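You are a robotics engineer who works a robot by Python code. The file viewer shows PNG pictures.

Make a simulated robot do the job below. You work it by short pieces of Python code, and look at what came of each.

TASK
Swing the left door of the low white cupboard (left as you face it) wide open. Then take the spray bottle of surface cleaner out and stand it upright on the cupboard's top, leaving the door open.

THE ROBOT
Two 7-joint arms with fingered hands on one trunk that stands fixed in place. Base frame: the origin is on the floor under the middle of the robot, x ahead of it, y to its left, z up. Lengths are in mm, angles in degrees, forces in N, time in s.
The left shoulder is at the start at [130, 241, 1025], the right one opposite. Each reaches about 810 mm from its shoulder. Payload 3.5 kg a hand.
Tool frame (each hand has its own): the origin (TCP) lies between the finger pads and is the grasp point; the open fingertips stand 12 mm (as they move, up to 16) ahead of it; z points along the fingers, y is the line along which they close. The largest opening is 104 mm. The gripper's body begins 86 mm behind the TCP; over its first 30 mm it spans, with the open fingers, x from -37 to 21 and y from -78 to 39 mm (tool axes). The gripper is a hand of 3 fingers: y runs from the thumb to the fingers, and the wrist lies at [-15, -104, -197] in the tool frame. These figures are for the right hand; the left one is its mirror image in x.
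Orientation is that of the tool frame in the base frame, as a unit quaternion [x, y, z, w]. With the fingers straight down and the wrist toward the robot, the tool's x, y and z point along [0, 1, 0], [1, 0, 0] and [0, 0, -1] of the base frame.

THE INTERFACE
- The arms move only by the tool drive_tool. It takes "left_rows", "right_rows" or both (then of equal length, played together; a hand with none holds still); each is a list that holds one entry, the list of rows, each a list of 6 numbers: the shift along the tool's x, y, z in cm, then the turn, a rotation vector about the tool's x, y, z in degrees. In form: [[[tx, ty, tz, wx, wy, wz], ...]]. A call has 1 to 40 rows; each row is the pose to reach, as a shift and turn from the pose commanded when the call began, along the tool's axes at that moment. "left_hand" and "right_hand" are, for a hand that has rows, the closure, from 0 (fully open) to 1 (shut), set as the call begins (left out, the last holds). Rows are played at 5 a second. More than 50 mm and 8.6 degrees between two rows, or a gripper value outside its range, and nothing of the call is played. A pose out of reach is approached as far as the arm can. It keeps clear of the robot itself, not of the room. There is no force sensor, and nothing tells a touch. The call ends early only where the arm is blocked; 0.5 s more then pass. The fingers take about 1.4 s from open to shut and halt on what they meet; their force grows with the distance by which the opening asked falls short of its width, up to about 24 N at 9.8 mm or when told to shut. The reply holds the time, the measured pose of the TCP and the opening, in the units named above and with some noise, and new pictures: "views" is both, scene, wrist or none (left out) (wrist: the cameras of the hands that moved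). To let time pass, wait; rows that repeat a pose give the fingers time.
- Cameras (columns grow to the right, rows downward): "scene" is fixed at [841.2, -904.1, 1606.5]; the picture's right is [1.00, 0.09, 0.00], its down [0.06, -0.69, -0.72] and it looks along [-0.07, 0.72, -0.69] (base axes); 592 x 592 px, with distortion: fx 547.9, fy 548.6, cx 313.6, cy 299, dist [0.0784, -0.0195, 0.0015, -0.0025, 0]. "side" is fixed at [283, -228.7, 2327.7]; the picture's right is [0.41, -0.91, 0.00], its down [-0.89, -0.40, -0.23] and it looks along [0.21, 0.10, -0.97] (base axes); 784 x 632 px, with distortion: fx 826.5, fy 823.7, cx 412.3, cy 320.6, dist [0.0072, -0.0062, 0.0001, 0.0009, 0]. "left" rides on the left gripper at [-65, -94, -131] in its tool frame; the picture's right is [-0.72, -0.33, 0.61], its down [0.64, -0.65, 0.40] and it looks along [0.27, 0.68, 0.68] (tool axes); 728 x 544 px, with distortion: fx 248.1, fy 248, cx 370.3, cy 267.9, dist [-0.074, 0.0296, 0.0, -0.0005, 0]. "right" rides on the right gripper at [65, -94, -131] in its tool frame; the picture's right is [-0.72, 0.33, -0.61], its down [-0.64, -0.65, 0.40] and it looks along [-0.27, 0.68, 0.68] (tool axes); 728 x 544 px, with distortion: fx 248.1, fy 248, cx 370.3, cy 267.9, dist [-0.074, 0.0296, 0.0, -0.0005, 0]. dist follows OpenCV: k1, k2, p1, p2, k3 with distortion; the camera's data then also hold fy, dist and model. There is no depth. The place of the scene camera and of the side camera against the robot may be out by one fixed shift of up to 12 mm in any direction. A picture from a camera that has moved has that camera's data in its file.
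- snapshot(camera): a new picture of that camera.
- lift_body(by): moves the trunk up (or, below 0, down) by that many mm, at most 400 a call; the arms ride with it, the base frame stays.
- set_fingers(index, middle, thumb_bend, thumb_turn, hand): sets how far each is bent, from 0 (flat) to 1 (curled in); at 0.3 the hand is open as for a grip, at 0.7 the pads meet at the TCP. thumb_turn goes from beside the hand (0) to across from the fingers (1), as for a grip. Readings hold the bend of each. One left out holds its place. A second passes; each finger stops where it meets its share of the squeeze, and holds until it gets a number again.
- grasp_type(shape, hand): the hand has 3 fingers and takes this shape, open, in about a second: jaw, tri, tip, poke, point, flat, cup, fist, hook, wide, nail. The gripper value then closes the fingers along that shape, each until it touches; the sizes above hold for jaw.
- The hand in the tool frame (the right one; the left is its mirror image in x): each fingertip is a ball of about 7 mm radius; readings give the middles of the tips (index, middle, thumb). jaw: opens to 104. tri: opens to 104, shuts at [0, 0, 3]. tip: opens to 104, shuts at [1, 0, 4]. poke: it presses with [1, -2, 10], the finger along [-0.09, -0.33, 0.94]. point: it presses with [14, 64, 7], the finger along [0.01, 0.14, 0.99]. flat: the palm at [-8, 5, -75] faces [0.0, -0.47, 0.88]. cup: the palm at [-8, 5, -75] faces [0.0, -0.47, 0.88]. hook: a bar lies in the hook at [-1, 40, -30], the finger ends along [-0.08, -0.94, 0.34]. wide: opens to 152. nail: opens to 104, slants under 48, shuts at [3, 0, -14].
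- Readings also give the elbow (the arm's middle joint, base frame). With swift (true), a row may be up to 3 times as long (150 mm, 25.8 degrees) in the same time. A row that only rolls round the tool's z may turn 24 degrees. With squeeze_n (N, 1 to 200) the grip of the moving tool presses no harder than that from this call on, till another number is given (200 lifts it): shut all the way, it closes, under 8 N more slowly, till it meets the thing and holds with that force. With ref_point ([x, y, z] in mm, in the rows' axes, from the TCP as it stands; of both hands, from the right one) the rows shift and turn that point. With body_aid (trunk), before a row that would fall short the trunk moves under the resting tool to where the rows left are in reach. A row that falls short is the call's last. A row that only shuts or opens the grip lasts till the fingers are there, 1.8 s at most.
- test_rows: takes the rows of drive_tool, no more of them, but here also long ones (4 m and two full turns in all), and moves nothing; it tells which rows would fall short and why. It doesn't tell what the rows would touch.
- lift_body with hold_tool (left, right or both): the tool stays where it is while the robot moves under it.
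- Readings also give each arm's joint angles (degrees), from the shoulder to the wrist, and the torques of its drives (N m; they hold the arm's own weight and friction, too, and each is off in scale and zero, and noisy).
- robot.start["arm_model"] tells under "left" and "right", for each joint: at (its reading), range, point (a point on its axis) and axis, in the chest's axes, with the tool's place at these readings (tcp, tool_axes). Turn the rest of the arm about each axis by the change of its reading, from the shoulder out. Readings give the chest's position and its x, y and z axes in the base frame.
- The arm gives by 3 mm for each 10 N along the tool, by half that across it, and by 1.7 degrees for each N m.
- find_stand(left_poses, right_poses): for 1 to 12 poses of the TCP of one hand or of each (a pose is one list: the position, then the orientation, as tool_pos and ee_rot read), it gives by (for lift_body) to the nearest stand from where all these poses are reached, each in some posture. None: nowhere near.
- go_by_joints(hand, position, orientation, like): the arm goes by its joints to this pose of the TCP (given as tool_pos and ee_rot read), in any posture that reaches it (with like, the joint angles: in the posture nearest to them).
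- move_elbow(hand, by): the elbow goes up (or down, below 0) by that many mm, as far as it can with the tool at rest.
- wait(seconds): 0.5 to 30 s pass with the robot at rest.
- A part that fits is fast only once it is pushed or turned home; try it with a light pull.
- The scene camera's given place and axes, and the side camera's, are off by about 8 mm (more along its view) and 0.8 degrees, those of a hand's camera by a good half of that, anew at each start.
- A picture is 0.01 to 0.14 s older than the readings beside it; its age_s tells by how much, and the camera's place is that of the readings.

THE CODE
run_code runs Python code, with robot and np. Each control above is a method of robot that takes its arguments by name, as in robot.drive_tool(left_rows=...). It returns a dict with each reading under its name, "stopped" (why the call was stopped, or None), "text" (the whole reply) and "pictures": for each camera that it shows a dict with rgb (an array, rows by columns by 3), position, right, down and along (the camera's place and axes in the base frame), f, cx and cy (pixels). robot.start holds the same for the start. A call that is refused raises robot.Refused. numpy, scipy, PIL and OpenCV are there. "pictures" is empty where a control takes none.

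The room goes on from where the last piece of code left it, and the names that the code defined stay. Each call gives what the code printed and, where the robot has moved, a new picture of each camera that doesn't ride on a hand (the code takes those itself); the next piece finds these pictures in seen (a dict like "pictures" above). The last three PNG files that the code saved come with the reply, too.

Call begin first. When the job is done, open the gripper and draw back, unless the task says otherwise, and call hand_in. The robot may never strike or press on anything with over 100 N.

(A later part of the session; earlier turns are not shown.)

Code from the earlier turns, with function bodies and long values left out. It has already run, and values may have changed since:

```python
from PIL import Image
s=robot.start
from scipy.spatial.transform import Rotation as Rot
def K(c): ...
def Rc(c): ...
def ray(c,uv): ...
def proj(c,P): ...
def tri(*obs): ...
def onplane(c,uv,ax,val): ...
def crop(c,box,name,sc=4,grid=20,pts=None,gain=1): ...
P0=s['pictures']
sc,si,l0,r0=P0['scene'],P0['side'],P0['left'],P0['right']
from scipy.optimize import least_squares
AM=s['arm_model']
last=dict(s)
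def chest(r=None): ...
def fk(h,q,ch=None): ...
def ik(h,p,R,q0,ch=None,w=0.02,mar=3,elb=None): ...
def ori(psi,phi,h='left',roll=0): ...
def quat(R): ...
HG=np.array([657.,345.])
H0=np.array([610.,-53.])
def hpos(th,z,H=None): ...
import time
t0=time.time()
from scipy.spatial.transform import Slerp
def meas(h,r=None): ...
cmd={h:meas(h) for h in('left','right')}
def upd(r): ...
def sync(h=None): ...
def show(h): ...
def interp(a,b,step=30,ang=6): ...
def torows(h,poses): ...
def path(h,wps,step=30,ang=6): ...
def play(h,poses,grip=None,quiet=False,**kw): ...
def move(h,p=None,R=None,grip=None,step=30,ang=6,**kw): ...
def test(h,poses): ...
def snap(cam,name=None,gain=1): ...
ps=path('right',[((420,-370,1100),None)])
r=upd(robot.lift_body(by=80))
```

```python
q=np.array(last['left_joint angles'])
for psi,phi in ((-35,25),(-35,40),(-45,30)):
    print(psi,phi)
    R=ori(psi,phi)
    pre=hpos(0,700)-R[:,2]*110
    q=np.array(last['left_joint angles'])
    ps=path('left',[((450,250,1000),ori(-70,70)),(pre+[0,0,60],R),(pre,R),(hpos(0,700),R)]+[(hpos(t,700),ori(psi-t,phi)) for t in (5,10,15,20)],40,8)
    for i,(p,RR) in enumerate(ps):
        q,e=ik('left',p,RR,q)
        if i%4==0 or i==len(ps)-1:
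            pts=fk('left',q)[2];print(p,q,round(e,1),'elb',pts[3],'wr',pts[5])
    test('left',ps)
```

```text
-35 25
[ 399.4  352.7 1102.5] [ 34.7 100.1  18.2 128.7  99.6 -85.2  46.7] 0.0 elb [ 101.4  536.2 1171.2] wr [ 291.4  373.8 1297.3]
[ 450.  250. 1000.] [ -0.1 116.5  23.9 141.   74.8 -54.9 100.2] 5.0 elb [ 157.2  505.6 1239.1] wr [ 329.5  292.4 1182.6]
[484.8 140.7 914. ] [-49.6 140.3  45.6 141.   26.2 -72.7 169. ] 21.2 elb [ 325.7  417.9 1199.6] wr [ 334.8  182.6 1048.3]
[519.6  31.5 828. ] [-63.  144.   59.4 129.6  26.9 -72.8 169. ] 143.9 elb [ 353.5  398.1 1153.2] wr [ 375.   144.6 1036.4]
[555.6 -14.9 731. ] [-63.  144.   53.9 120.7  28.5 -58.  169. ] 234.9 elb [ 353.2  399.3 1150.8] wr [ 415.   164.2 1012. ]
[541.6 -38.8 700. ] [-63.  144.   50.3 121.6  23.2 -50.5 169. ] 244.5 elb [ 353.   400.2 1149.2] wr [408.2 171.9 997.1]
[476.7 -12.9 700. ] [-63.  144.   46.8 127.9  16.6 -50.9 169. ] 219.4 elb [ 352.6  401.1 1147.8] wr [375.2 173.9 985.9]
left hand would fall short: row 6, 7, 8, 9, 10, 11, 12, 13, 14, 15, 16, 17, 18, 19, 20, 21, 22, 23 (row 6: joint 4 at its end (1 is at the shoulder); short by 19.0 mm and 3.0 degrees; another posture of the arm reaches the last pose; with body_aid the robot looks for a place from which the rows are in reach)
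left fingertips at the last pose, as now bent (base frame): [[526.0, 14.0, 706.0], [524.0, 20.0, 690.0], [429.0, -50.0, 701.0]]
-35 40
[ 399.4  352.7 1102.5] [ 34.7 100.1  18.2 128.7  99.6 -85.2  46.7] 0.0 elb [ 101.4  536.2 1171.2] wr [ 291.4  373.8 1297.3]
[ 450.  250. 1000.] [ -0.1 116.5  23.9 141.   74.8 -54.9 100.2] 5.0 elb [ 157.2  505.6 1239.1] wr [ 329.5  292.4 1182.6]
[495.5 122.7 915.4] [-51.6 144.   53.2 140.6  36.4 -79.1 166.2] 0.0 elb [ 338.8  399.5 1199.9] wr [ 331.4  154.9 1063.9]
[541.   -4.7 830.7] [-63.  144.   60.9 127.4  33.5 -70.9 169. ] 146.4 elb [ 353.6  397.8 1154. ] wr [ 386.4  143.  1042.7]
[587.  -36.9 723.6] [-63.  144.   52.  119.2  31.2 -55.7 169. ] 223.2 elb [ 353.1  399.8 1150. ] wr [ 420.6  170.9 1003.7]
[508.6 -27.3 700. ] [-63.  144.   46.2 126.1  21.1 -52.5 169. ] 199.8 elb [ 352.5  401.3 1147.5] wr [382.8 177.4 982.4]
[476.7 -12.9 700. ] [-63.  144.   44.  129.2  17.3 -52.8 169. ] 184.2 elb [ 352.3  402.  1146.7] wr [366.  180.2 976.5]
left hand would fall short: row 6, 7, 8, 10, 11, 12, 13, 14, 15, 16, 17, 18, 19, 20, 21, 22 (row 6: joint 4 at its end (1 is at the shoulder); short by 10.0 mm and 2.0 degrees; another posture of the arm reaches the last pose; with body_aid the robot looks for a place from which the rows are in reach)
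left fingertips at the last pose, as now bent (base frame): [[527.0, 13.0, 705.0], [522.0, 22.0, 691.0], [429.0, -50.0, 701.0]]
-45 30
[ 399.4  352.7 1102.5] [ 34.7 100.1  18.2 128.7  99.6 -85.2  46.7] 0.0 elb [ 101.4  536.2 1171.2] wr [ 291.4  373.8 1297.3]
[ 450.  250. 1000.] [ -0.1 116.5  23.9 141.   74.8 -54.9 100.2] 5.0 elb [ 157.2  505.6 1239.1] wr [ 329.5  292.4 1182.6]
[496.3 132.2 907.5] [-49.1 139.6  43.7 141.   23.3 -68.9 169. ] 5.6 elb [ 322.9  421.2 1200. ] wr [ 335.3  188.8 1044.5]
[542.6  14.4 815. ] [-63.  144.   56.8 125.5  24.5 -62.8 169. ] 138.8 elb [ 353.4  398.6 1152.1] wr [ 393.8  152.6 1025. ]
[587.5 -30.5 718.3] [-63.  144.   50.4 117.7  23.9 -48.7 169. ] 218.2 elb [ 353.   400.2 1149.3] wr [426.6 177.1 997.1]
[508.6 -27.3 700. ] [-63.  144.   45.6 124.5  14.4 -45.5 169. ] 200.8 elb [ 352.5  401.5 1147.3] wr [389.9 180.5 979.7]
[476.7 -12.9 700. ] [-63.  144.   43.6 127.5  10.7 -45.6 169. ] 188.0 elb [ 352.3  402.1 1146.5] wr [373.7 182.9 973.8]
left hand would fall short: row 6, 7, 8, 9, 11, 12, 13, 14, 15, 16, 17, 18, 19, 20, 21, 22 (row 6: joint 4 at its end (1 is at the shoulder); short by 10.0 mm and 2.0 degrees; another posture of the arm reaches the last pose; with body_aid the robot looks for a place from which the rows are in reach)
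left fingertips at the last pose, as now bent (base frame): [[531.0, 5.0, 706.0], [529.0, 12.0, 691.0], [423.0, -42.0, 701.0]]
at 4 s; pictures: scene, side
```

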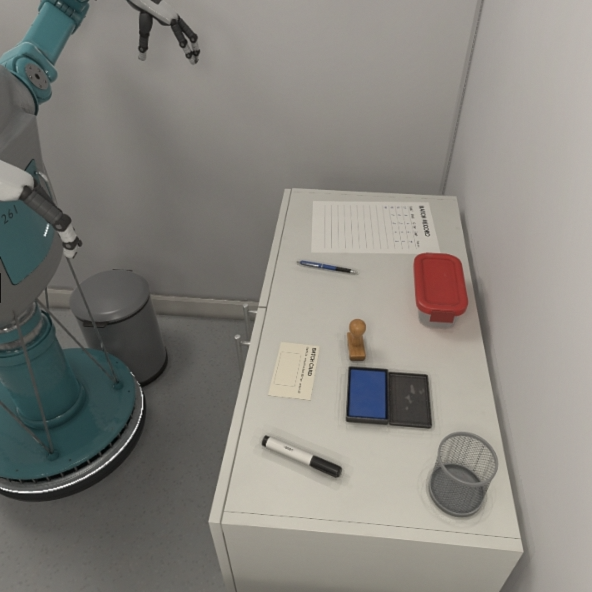

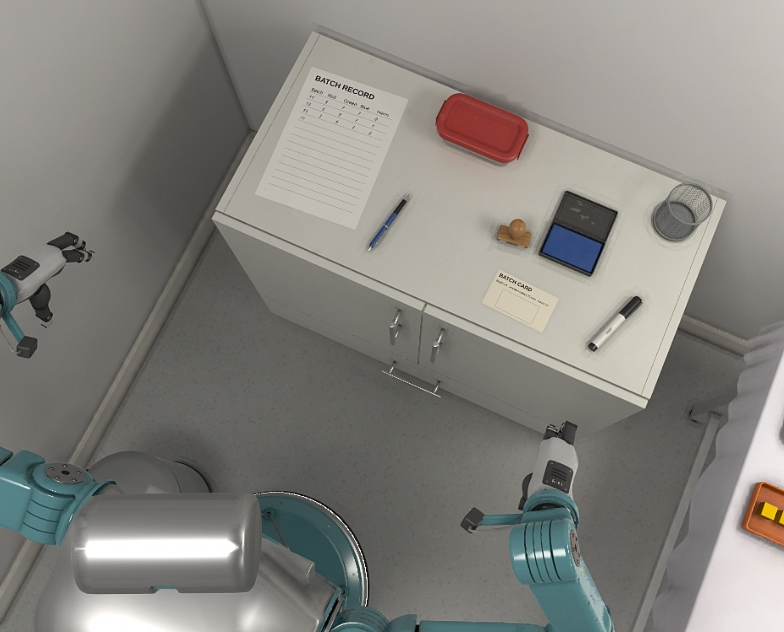

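```python
rng=np.random.default_rng(0)
def margin(h,q):
    rg=np.array(AM[h]['range']);return np.minimum(q-rg[:,0],rg[:,1]-q).min()
def multi(h,p,R,n=25,ch=None,top=5):
    rg=np.array(AM[h]['range']);out=[]
    for k in range(n):
        q,e=ik(h,p,R,rng.uniform(rg[:,0],rg[:,1]),ch,w=0.01)
        if e<1.5 and all(np.abs(q-o).max()>25 for o in out): out.append(q)
    out.sort(key=lambda q:-margin(h,q))
    for q in out[:top]:
        pts=fk(h,q,ch)[2];print('  ',q,'mar',round(margin(h,q)),'elb',pts[3],'wr',pts[5])
    return out
for h,psi,phi in (('left',-40,30),('left',-50,35),('right',30,30),('right',45,30)):
    print(h,psi,phi)
    multi(h,hpos(0,705),ori(psi,phi,h),top=4)
    print(' at 18')
    multi(h,hpos(18,705),ori(psi-(10 if h=='left' else 0),phi,h),top=4)
```

```text
left -40 30
   [ 34.   -5.4 -52.   69.6 -49.2 -53.6 146.1] mar 18 elb [224.1 190.1 832.1] wr [406.3 -18.3 790.6]
   [ 55.2   2.7 -86.9  69.6 154.3  68.7 -11.8] mar 10 elb [304.8 226.3 881.4] wr [406.3 -18.3 790.5]
   [ 22.  -20.  -25.6  69.6 -66.3 -36.5 131. ] mar 3 elb [170.  125.9 832.2] wr [406.3 -18.3 790.6]
   [  75.3   -2.  -119.1   69.6   -2.1  -74.1 -169. ] mar 3 elb [359.6 205.1 952.5] wr [406.3 -18.3 790.6]
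 at 18
   [ 17.7  12.8 -57.1 100.6 -47.2 -54.2 138.9] mar 33 elb [141.1 284.  806.6] wr [294.7  50.5 790.6]
   [ 27.2  17.5 -68.9 100.6 136.4  62.  -32. ] mar 28 elb [183.5 305.8 819.8] wr [294.7  50.6 790.5]
   [  4.2   0.6 -38.9 100.6 130.1  39.4 -58.7] mar 24 elb [ 76.8 226.  801.8] wr [294.7  50.6 790.5]
   [ 50.5  20.2 -97.  100.6 147.7  76.9 -11.9] mar 16 elb [276.2 318.3 870.1] wr [294.7  50.6 790.6]
left -50 35
   [ 32.5  -3.  -46.2  75.1 -37.  -46.2 125.4] mar 20 elb [219.9 204.1 828. ] wr [420.6  10.3 805.8]
   [ 40.9   3.2 -60.6  75.1 148.9  52.5 -42.4] mar 15 elb [254.6 232.6 843.5] wr [420.6  10.4 805.7]
   [ 61.1   8.2 -91.8  75.1 -16.6 -61.7 161.9] mar 10 elb [325.  255.2 901.9] wr [420.6  10.3 805.8]
   [  91.4   -7.6 -142.    75.1   11.7  -63.3 -156.4] mar 5 elb [ 385.7  183.1 1023.2] wr [420.6  10.3 805.8]
 at 18
   [ 23.2  18.7 -59.1 104.2 -32.2 -51.3 127.6] mar 40 elb [167.  314.3 817.5] wr [313.8  76.2 805.8]
   [  1.9  -3.3 -29.4 104.2 -24.2 -34.9  85.1] mar 20 elb [ 67.7 209.6 803.8] wr [313.8  76.2 805.8]
   [ 34.7  23.5 -73.4 104.2 149.1  57.9 -39.1] mar 15 elb [214.8 335.9 840.1] wr [313.8  76.3 805.7]
   [ 10.8   8.9 -42.8 104.2 149.3  42.5 -71.9] mar 15 elb [110.3 268.4 802. ] wr [313.8  76.3 805.8]
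right 30 30
   [ 20.5  -5.6 -30.7  82.1 123.5  48.1 -44.9] mar 17 elb [ 164.4 -196.4  810.9] wr [403.3 -51.8 790.5]
   [ 17.5 -11.7 -22.8  82.1 -60.6 -41.8 129.7] mar 11 elb [ 149.9 -168.2  813.7] wr [403.3 -51.7 790.6]
   [ 51.6  15.5 -82.3  82.1 -26.8 -75.8 169. ] mar 3 elb [ 289.5 -293.5  873.8] wr [403.3 -51.7 790.5]
   [ 60.2  15.8 -94.8  82.2 161.   79.2  -2.6] mar 3 elb [ 317.4 -294.6  900.4] wr [403.3 -51.8 790.6]
 at 18
   [ 11.5   3.9 -52.   97.6 118.9  67.3 -34.3] mar 27 elb [ 110.4 -238.3  800.8] wr [282.6 -17.9 790.5]
   [ 35.6  14.4 -81.2  97.7 138.4  89.3 -16.5] mar 26 elb [ 219.7 -287.8  829.7] wr [282.6 -17.8 790.6]
   [ 19.2   8.9 -61.6  97.6 -54.9 -75.6 151.2] mar 21 elb [ 146.9 -262.   805.2] wr [282.6 -17.7 790.5]
   [ -0.5  -8.6 -35.8  97.6 -71.7 -50.2 137. ] mar 14 elb [  54.2 -178.2  810.4] wr [282.6 -17.7 790.5]
right 45 30
   [ 36.4  18.8 -58.6  86.8 -33.6 -50.  147.2] mar 25 elb [ 230.7 -314.2  840.8] wr [ 410.  -105.2  790.5]
   [ 37.8  19.6 -60.9  86.8 146.9  50.9 -30.9] mar 17 elb [ 236.1 -317.9  844.6] wr [ 410.  -105.4  790.5]
   [ 16.5  -6.5 -18.4  86.8 -33.  -29.7 101.7] mar 17 elb [ 146.2 -197.1  807.4] wr [ 410.  -105.2  790.6]
   [  85.8   13.6 -133.3   86.8   -7.2  -69.7 -156.6] mar 14 elb [ 378.8 -290.5  997.9] wr [ 410.  -105.3  790.5]
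 at 18
   [ 10.   11.8 -48.  103.9 -50.4 -51.5 135.7] mar 35 elb [ 104.3 -280.8  803.4] wr [289.3 -71.2 790.5]
   [ -2.6  -3.9 -29.6 103.9 128.8  34.5 -64.3] mar 19 elb [  44.2 -205.4  807.7] wr [289.3 -71.4 790.5]
   [  54.6   23.5 -102.7  103.9  150.    83.3   -5.6] mar 14 elb [ 286.7 -334.8  885.1] wr [289.4 -71.4 790.6]
   [ -8.3 -16.4 -18.8 103.9 -43.7 -23.6  95.2] mar 7 elb [  22.  -146.1  826.1] wr [289.4 -71.2 790.6]
at 4 s; pictures: none, as the robot has not moved
```

```python
R=ori(-50,32)
q=np.array([32.5,-3,-46.2,75.1,-37,-46.2,125.4])
for p,RR in interp((hpos(0,705),R),(np.array([540,100,760.]),R),50)+interp((np.array([540,100,760.]),R),(np.array([540,200,1000.]),ori(-55,40)),50):
    q,e=ik('left',p,RR,q);print(p,q,round(e,1),fk('left',q)[2][3])
qg=q.copy();pg,Rg=p,RR
q0=np.array(last['left_joint angles'])
for t in np.linspace(0,1,9):
    pp,RR,pts=fk('left',q0+(qg-q0)*t);print(pp,'elb',pts[3],'wr',pts[5])
```

```text
[592.5 -14.8 718.8] [ 27.6   4.6 -45.2  87.1 -34.6 -46.  124.6] 0.0 [196.4 244.5 816.5]
[575.   23.5 732.5] [ 24.3  11.9 -44.2  97.8 -29.8 -48.5 121.9] 0.0 [179.6 283.3 814.5]
[557.5  61.8 746.2] [ 21.1  19.2 -42.5 106.9 -25.6 -50.1 120.5] 0.0 [162.9 321.7 818.6]
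[540. 100. 760.] [ 17.8  26.7 -40.  114.9 -21.7 -50.8 120.4] 0.0 [145.7 359.9 828.9]
[540.  116.7 800. ] [ 21.   31.6 -38.7 122.5 -12.9 -57.6 116.3] 0.0 [159.7 383.7 843.3]
[540.  133.3 840. ] [ 24.9  36.1 -36.4 128.7  -4.1 -63.9 113.1] 0.0 [175.4 404.6 860.3]
[540. 150. 880.] [ 29.6  40.1 -33.3 133.5   5.3 -69.9 110.5] 0.0 [192.1 423.1 880. ]
[540.  166.7 920. ] [ 35.   43.8 -29.5 136.6  15.4 -75.3 108.3] 0.0 [208.8 439.2 902.4]
[540.  183.3 960. ] [ 41.1  46.9 -25.5 138.   25.9 -80.1 106.2] 0.0 [224.6 452.6 926.7]
[ 540.  200. 1000.] [ 47.9  49.3 -21.6 137.4  36.3 -84.5 103.6] 0.0 [239.  462.8 951.8]
[ 386.4  377.9 1127.7] elb [  97.   536.2 1171.1] wr [ 281.8  392.8 1324.9]
[ 411.1  380.5 1099.4] elb [ 112.2  541.4 1139.8] wr [ 299.3  399.5 1292.2]
[ 435.5  375.4 1071.9] elb [ 128.8  542.4 1108.6] wr [ 315.9  398.8 1259.5]
[ 459.2  362.6 1046.9] elb [ 146.3  539.1 1078.2] wr [ 330.9  391.1 1227.9]
[ 481.5  342.4 1025.5] elb [ 164.7  531.6 1048.9] wr [ 343.7  376.8 1198.4]
[ 501.7  315.1 1009.2] elb [ 183.5  520.  1021.3] wr [ 353.8  356.7 1171.8]
[518.8 281.5 999. ] elb [202.4 504.5 995.7] wr [ 360.6  331.8 1148.9]
[532.  242.7 995.8] elb [221.  485.4 972.4] wr [ 363.5  303.1 1130. ]
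[ 540.  200. 1000.] elb [239.  462.8 951.8] wr [ 362.3  271.8 1115.3]
at 4 s; pictures: none, as the robot has not moved
```

```python
def gbj(h,p,R,like=None):
    kw={} if like is None else {'like':[float(x) for x in like]}
    r=upd(robot.go_by_joints(hand=h,position=[float(x) for x in p],orientation=[float(x) for x in quat(R)],**kw))
    cmd[h]=(np.array(p,float),R);show(h);return r
gbj('left',pg,Rg,qg)
R=ori(-50,32)
ps=path('left',[((500,130,880),R),((505,60,745),R)])
r=test('left',ps)
if 'every row' in r['text']:
    play('left',ps,grip=0.45)
l1=snap('left','a');r1=snap('right','b')
```

```text
left t 6.6 stop None pos [ 540.6  199.1 1000.3] err [ 0.6 -0.9  0.3] rot err [ 0.1  0.2 -0.2] open 103.9
   q [60.2, 61.8, -39.6, 137.0, 38.4, -74.4, 115.8] elb [232.3, 496.8, 1014.4] tq [8.19, 5.62, 6.28, 1.29, -0.38, 0.65, 0.08] chest [77.8, 0.1, 1111.4]
every row is in reach
left fingertips at the last pose, as now bent (base frame): [[553.0, 93.0, 749.0], [549.0, 100.0, 734.0], [461.0, 21.0, 744.0]]
left t 9.3 stop None pos [506.4  56.8 744.6] err [ 1.4 -3.2 -0.4] rot err [ 0.1 -0.2  0. ] open 56.9
   q [29.5, 30.9, -64.4, 113.6, -31.8, -62.4, 142.3] elb [191.8, 374.0, 848.9] tq [6.56, 1.91, 4.03, 5.38, -0.46, 0.2, 0.08] chest [77.5, 0.2, 1111.8]
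at 9 s; pictures: scene, side, a.png, b.png
```

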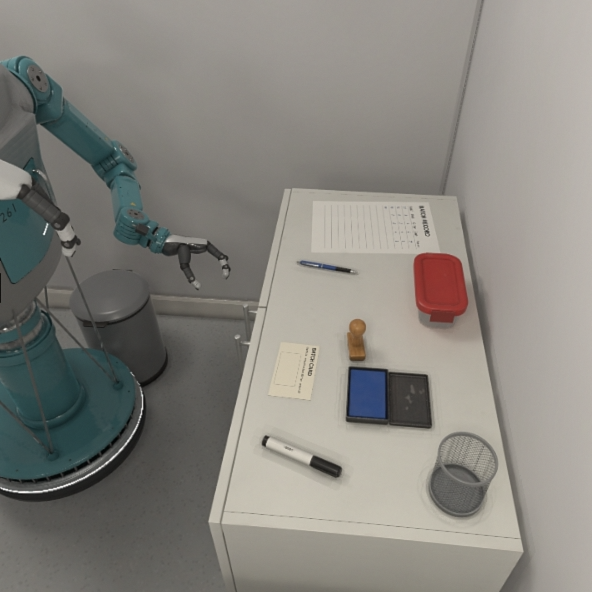

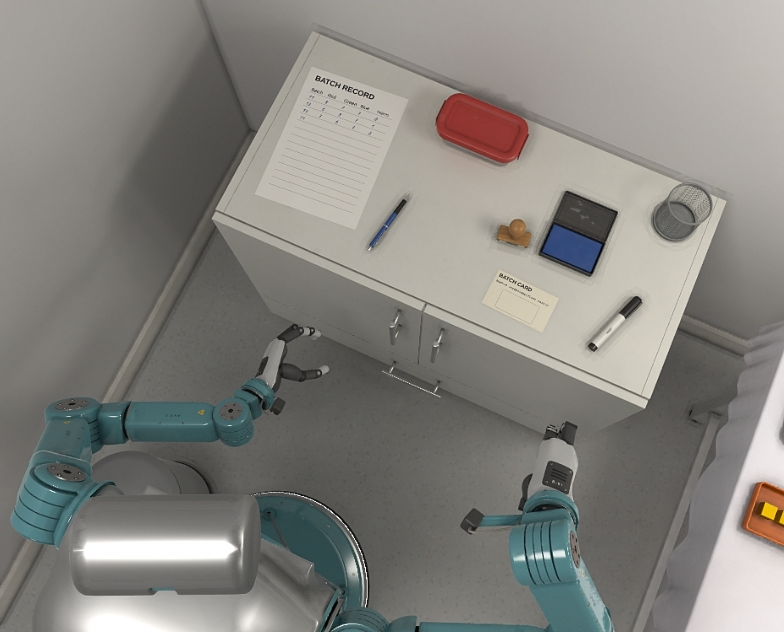

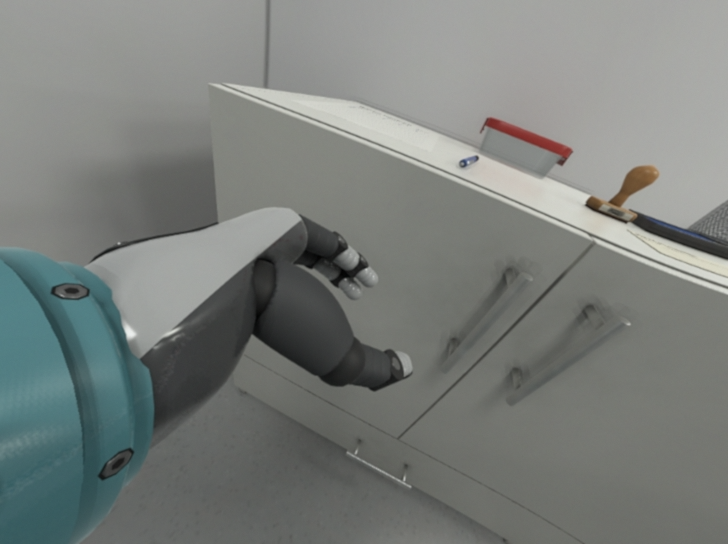

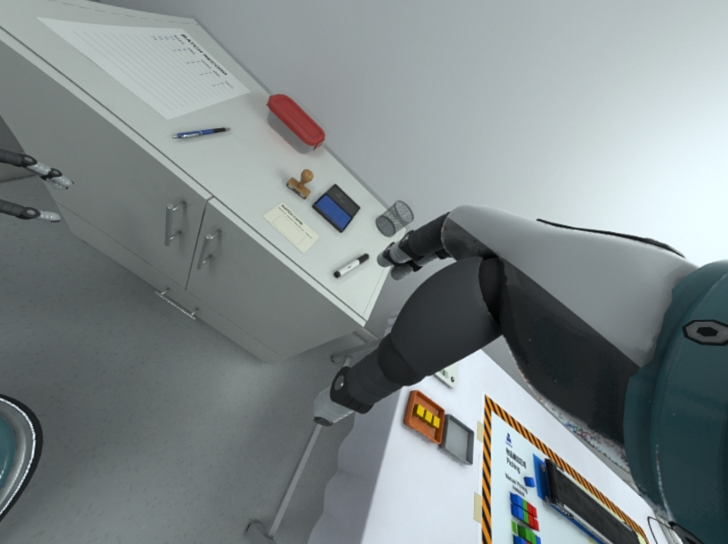

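```python
upd(robot.wait(seconds=0.5));show('left')
l1=snap('left')
crop(l1,(420,220,650,420),'a',4,pts=[(610.5,-53.6,771),(609.2,-52.4,602),(611.6,-149.8,767.6),(649.5,-102.5,811.5)])
crop(r1,(140,180,240,280),'b',8,pts=[(610.5,-53.6,771),(609.2,-52.4,602),(611.6,-149.8,767.6),(649.5,-102.5,811.5)])
```

```text
left t 9.8 stop None pos [506.3  57.1 744.7] err [ 1.3 -2.9 -0.3] rot err [ 0.1 -0.1  0.2] open 56.9
   q [29.5, 30.9, -64.3, 113.7, -31.7, -62.5, 142.2] elb [191.8, 374.0, 848.9] tq [7.14, 2.07, 3.72, 5.26, -0.51, 0.26, 0.08] chest [77.6, 0.1, 1111.8]
at 10 s; pictures: scene, side, a.png, b.png
```

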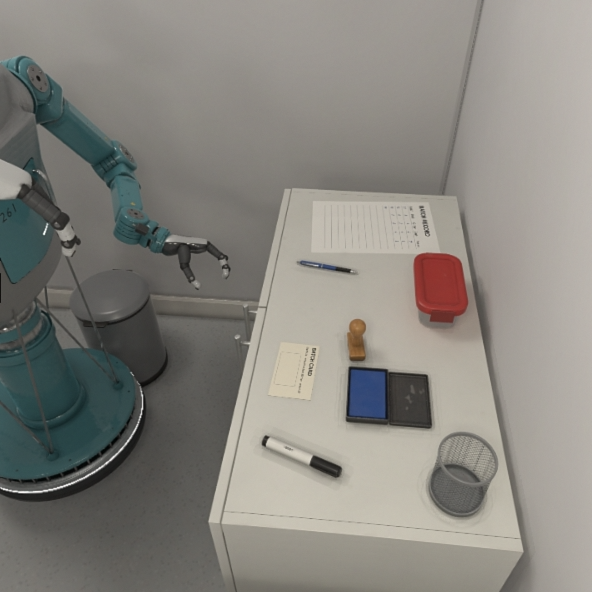

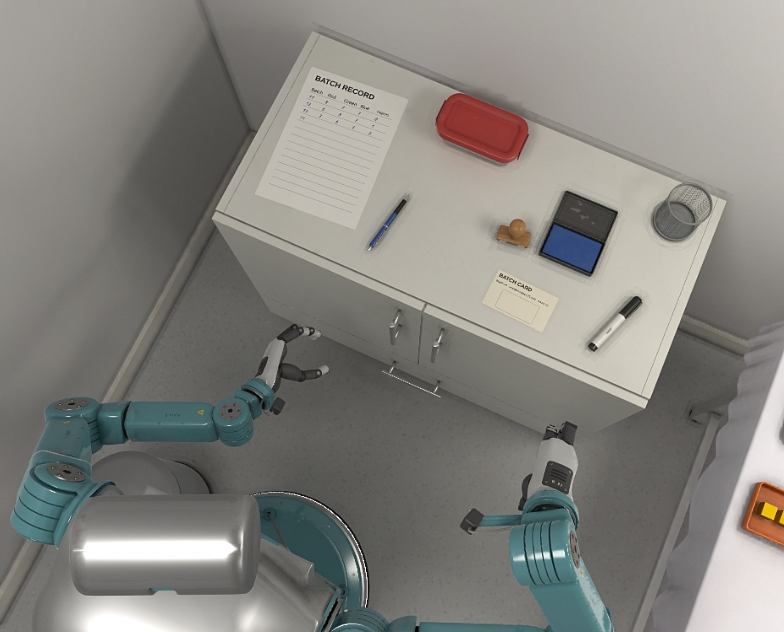

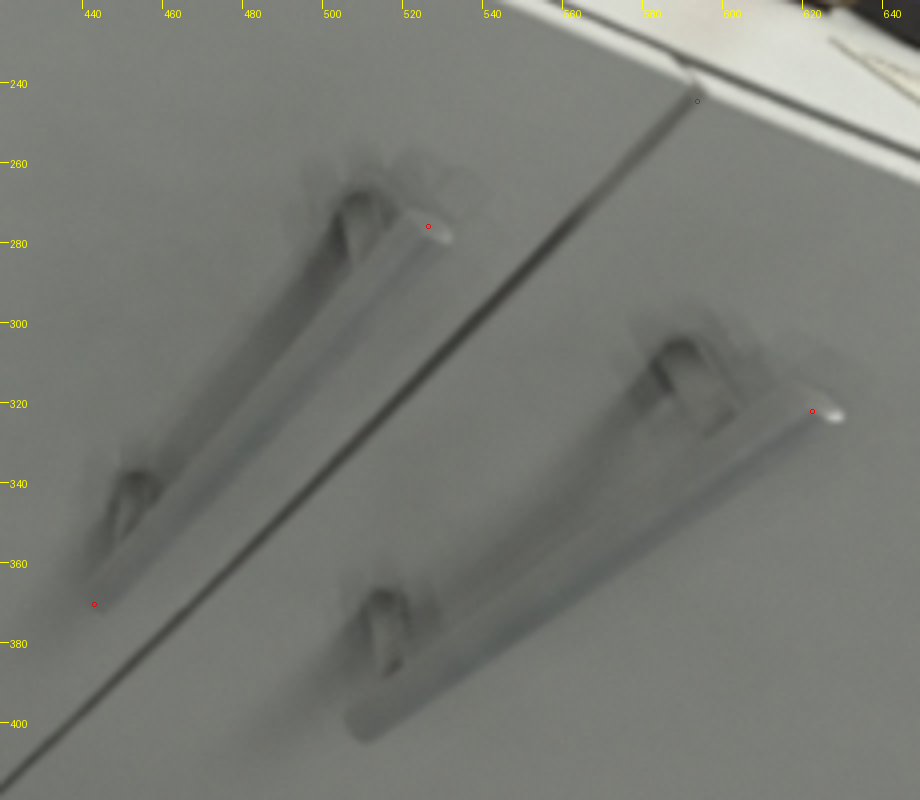

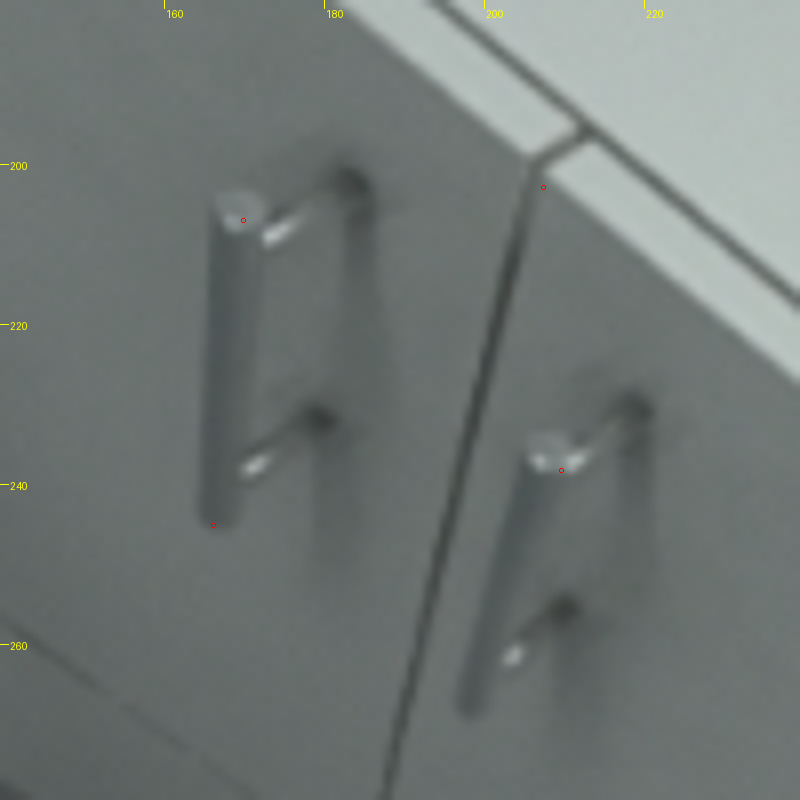

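```python
Rh=ori(-40,26)
G=np.array([610.5,-53,692.])+Rh[:,2]*4
ps=path('left',[(G-Rh[:,2]*70,Rh),(G-Rh[:,2]*35,Rh)],20,5)
r=test('left',ps+path('left',[(G,Rh)],400,90))
play('left',ps,grip=0.6)
l2=snap('left');r2=snap('right')
crop(l2,(280,180,560,440),'a',3,pts=[(610.5,-53,z) for z in (771,692,602)]+[meas('left')[0]])
crop(r2,(100,170,240,290),'b',6,pts=[(610.5,-53,z) for z in (771,692,602)]+[meas('left')[0]])
print(last['left_fingertips'])
```

```text
every row is in reach
left fingertips at the last pose, as now bent (base frame): [[641.0, -33.0, 694.0], [635.0, -27.0, 679.0], [592.0, -85.0, 689.0]]
left t 11.7 stop None pos [587.7 -37.2 704.4] err [-1.5 -2.1 -1.2] rot err [-0.  -0.2  0. ] open 42.8
   q [35.6, 2.7, -63.2, 74.5, -48.1, -58.2, 158.4] elb [228.3, 228.8, 837.7] tq [9.43, -4.03, 2.8, 5.19, -0.54, 0.17, 0.09] chest [77.5, 0.2, 1111.8]
[[-5.9, 27.6, 3.4], [10.9, 27.9, 3.9], [0.0, -28.1, 3.4]]
at 12 s; pictures: scene, side, a.png, b.png
```

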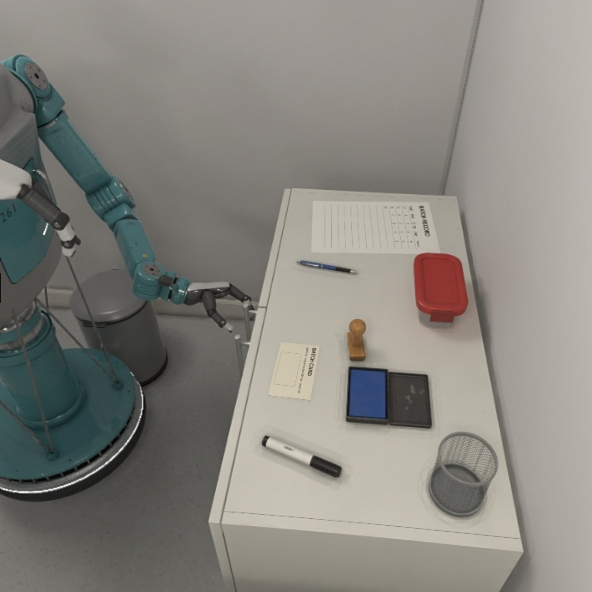

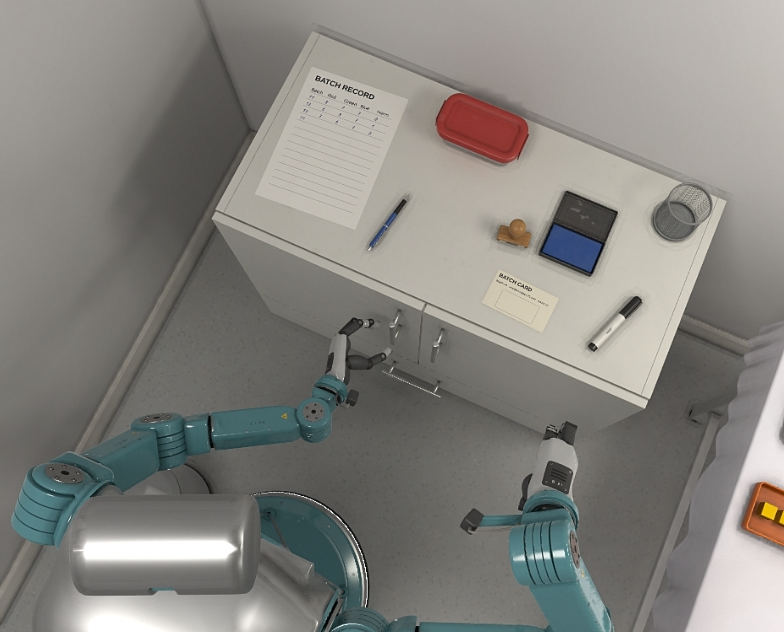

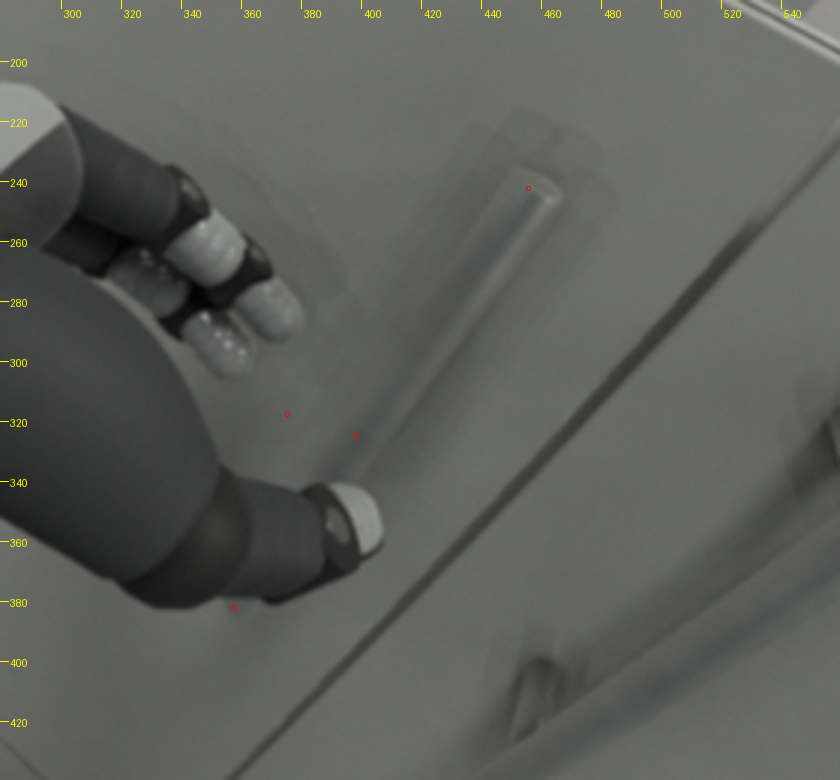

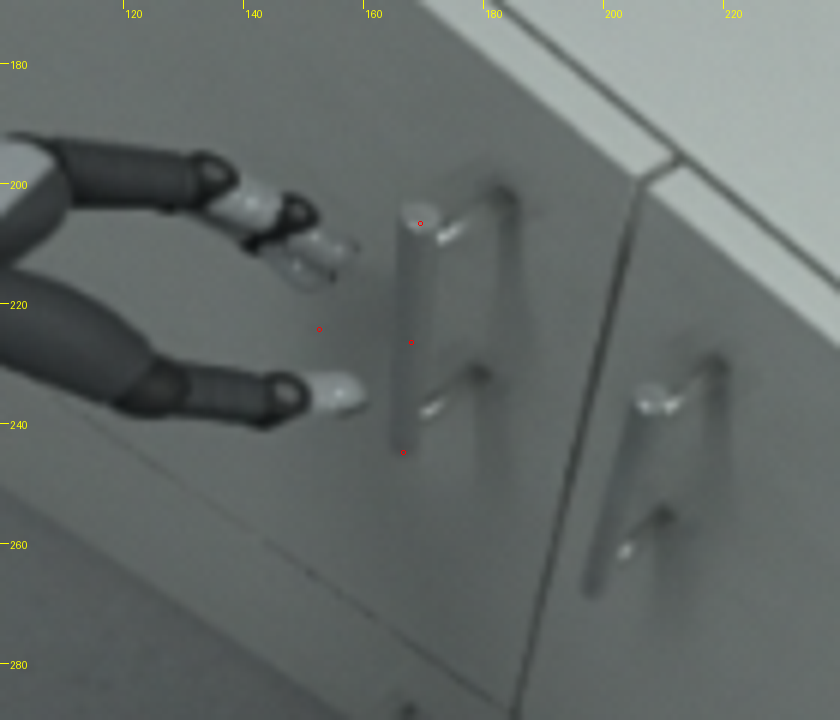

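```python
G2=G+np.array([2.,1.5,0])+Rh[:,2]*2
move('left',G2,Rh,step=10)
play('left',[cmd['left']]*3,grip=1.0)
print(last['left_fingertips'],last['left_bend'])
l2=snap('left');r2=snap('right')
crop(l2,(280,180,560,440),'a',3,pts=[(610.5,-53,z) for z in (771,692,602)]+[meas('left')[0]])
crop(r2,(100,170,240,290),'b',6,pts=[(610.5,-53,z) for z in (771,692,602)]+[meas('left')[0]])
```

```text
left t 12.9 stop None pos [614.3 -54.6 689.7] err [-2.3  0.4  0.3] rot err [-0.  -0.2 -0.2] open 42.8
   q [41.1, -2.7, -66.1, 60.8, -48.5, -55.0, 165.6] elb [252.5, 200.9, 848.6] tq [10.62, -4.66, 3.12, 4.48, -0.46, 0.04, 0.06] chest [77.6, 0.1, 1111.6]
left t 15.4 stop None pos [614.5 -58.7 689.5] err [-2.1 -3.7  0.1] rot err [-0.1 -0.2 -0.3] open 3.4
   q [41.4, -3.2, -66.1, 60.1, -48.6, -54.8, 165.7] elb [251.8, 198.7, 851.1] tq [9.35, -1.02, 3.69, 2.9, -0.41, -1.48, 0.23] chest [77.5, -1.0, 1111.3]
[[-1.7, 1.4, 2.6], [11.0, 6.8, 3.1], [0.0, -8.4, 2.5]] [0.72, 0.7, 0.68, 1.0]
at 15 s; pictures: scene, side, a.png, b.png
```

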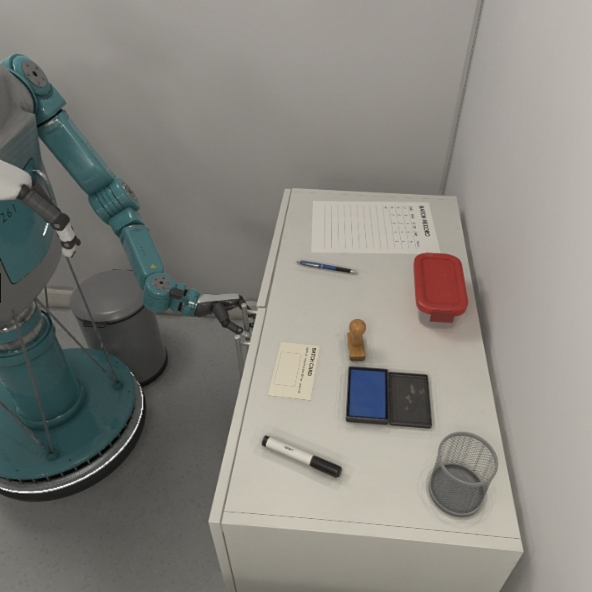

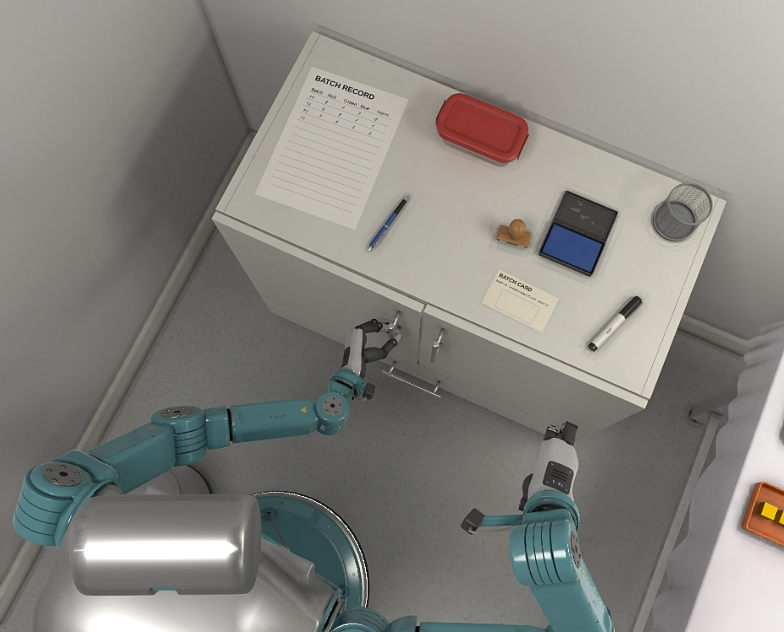

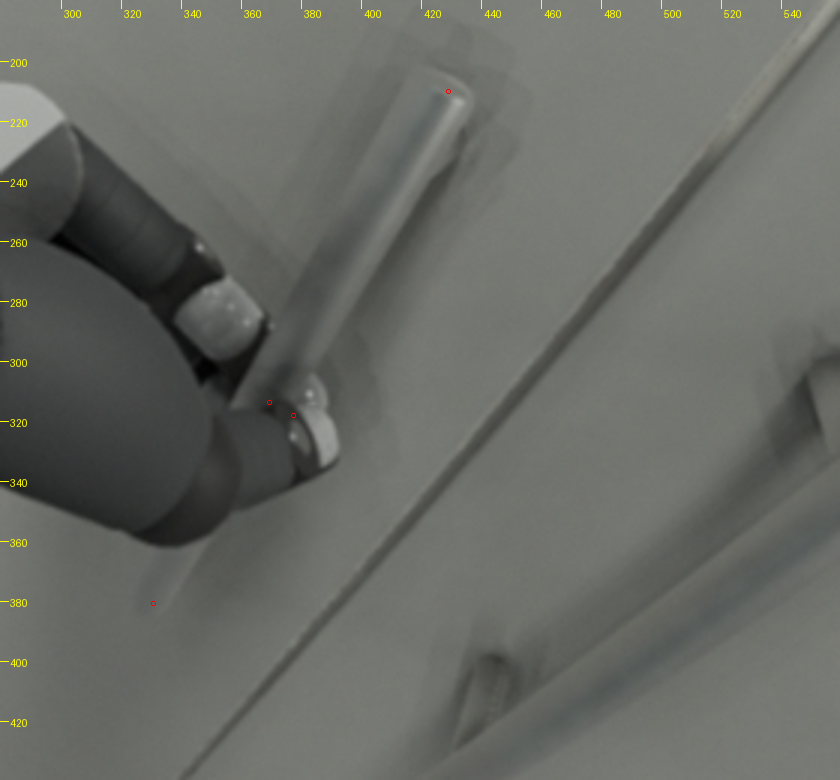

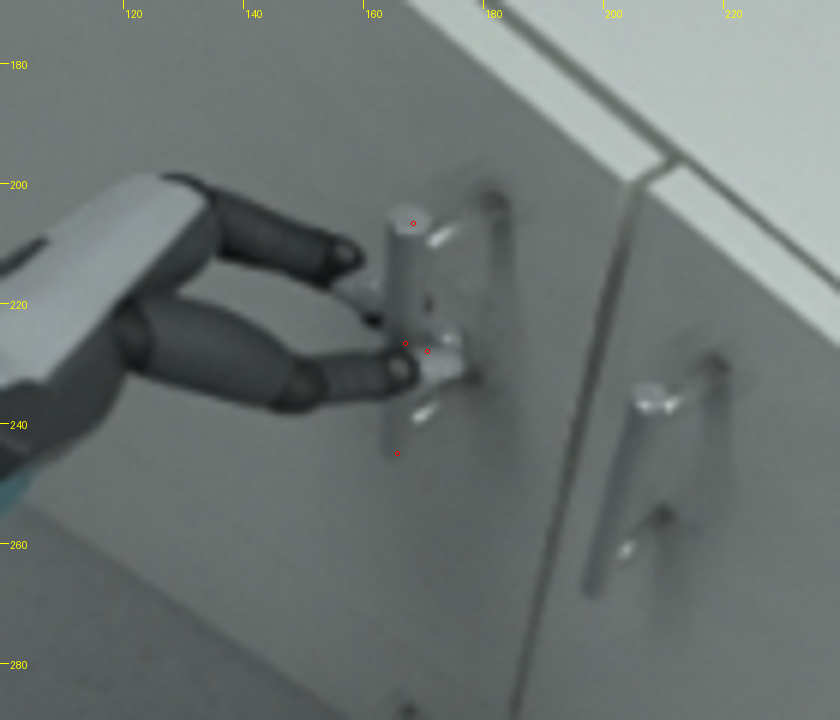

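```python
HT=np.array([615.5,-57.5])
def arc(t0,t1,d=1.0,k=0.6):
    n=int(np.ceil(abs(t1-t0)/d))
    return [(hpos(t,689.5,HT),ori(-40-k*t,26)) for t in np.linspace(t0,t1,n+1)[1:]]
ps=[(hpos(0,689.5,HT),Rh)]+arc(0,8,0.8)
test('left',ps+arc(8,24))
play('left',ps)
print(last['left_fingertips'])
l2=snap('left','a');r2=snap('right','b')
```

```text
every row is in reach
left fingertips at the last pose, as now bent (base frame): [[458.0, -7.0, 690.0], [460.0, 0.0, 678.0], [450.0, -12.0, 689.0]]
left t 18.1 stop None pos [558.3 -52.8 690.9] err [-1.6 -5.   1.4] rot err [-0.3 -0.  -0.2] open 0.1
   q [35.8, 5.4, -69.9, 76.6, -47.6, -57.9, 162.1] elb [223.8, 241.2, 834.7] tq [8.74, 1.19, 5.62, 3.29, -0.55, -1.97, 0.13] chest [77.2, -1.0, 1111.5]
[[-6.3, -1.2, 1.9], [13.4, 1.5, 1.2], [2.3, -5.2, 0.8]]
at 18 s; pictures: scene, side, a.png, b.png
```

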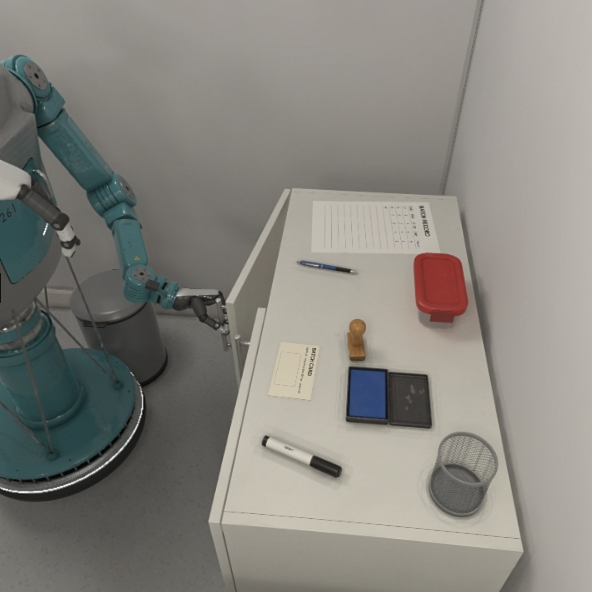

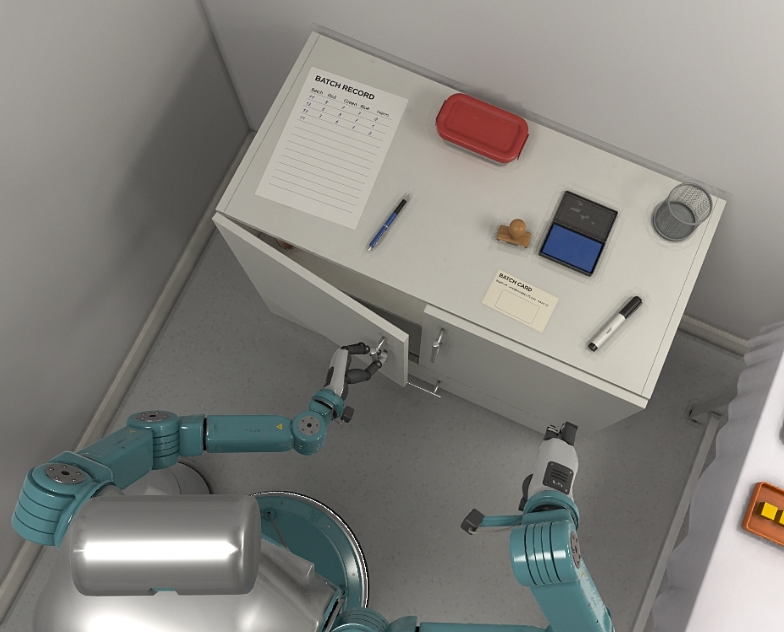

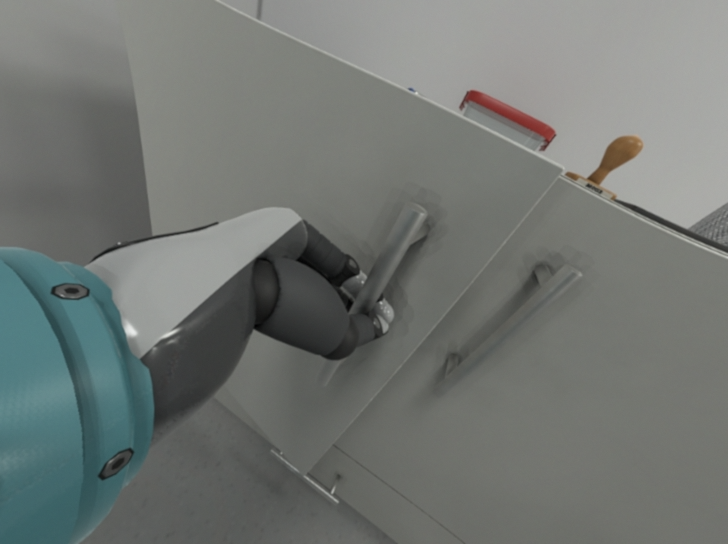

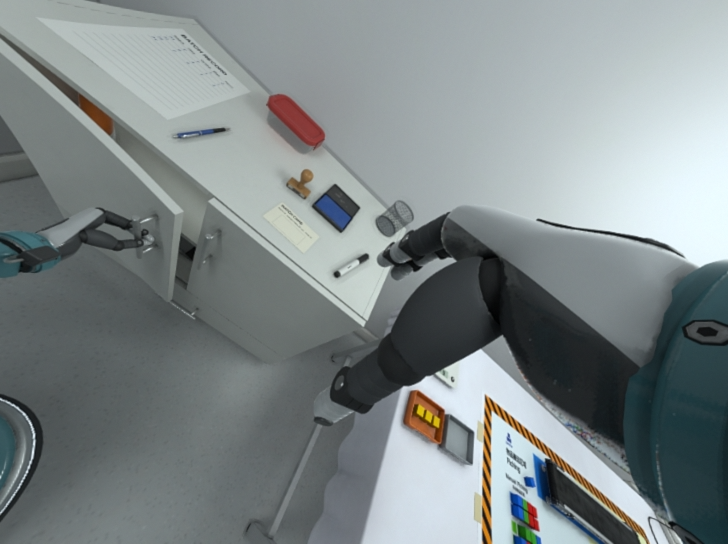

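```python
HT=np.array([615.5,-62.5])
ps=arc(8,17,1.0,0.6)
play('left',ps)
ps=arc(17,26,1.0,0.6)
r=test('left',ps)
if 'every row' in r['text'] and np.linalg.norm(meas('left')[0]-cmd['left'][0])<8: play('left',ps)
print(last['left_fingertips'])
l2=snap('left','a');r2=snap('right','b')
```

```text
left t 20.4 stop None pos [495.9 -34.7 690. ] err [-2.3 -2.1  0.5] rot err [ 0.  -0.2  0. ] open 0.1
   q [28.1, 14.5, -70.9, 91.5, -50.3, -57.4, 158.4] elb [186.0, 291.6, 821.6] tq [6.2, 2.13, 4.41, 3.39, -0.31, -1.37, 0.06] chest [77.0, -0.7, 1111.5]
every row is in reach
left fingertips at the last pose, as now bent (base frame): [[443.0, -7.0, 694.0], [440.0, 0.0, 678.0], [438.0, -5.0, 687.0]]
left t 22.5 stop None pos [439.6  -6.5 689.6] err [-1.5 -3.4  0.1] rot err [0.1 0.3 0.2] open 0.1
   q [22.9, 24.9, -73.4, 103.4, -52.8, -56.2, 158.6] elb [156.1, 342.4, 827.4] tq [5.93, 2.58, 4.73, 3.96, -0.75, -0.94, 0.16] chest [77.1, -0.7, 1111.1]
[[-6.7, 0.1, 3.0], [10.2, 2.2, 2.0], [0.7, -2.0, -0.3]]
at 23 s; pictures: scene, side, a.png, b.png
```

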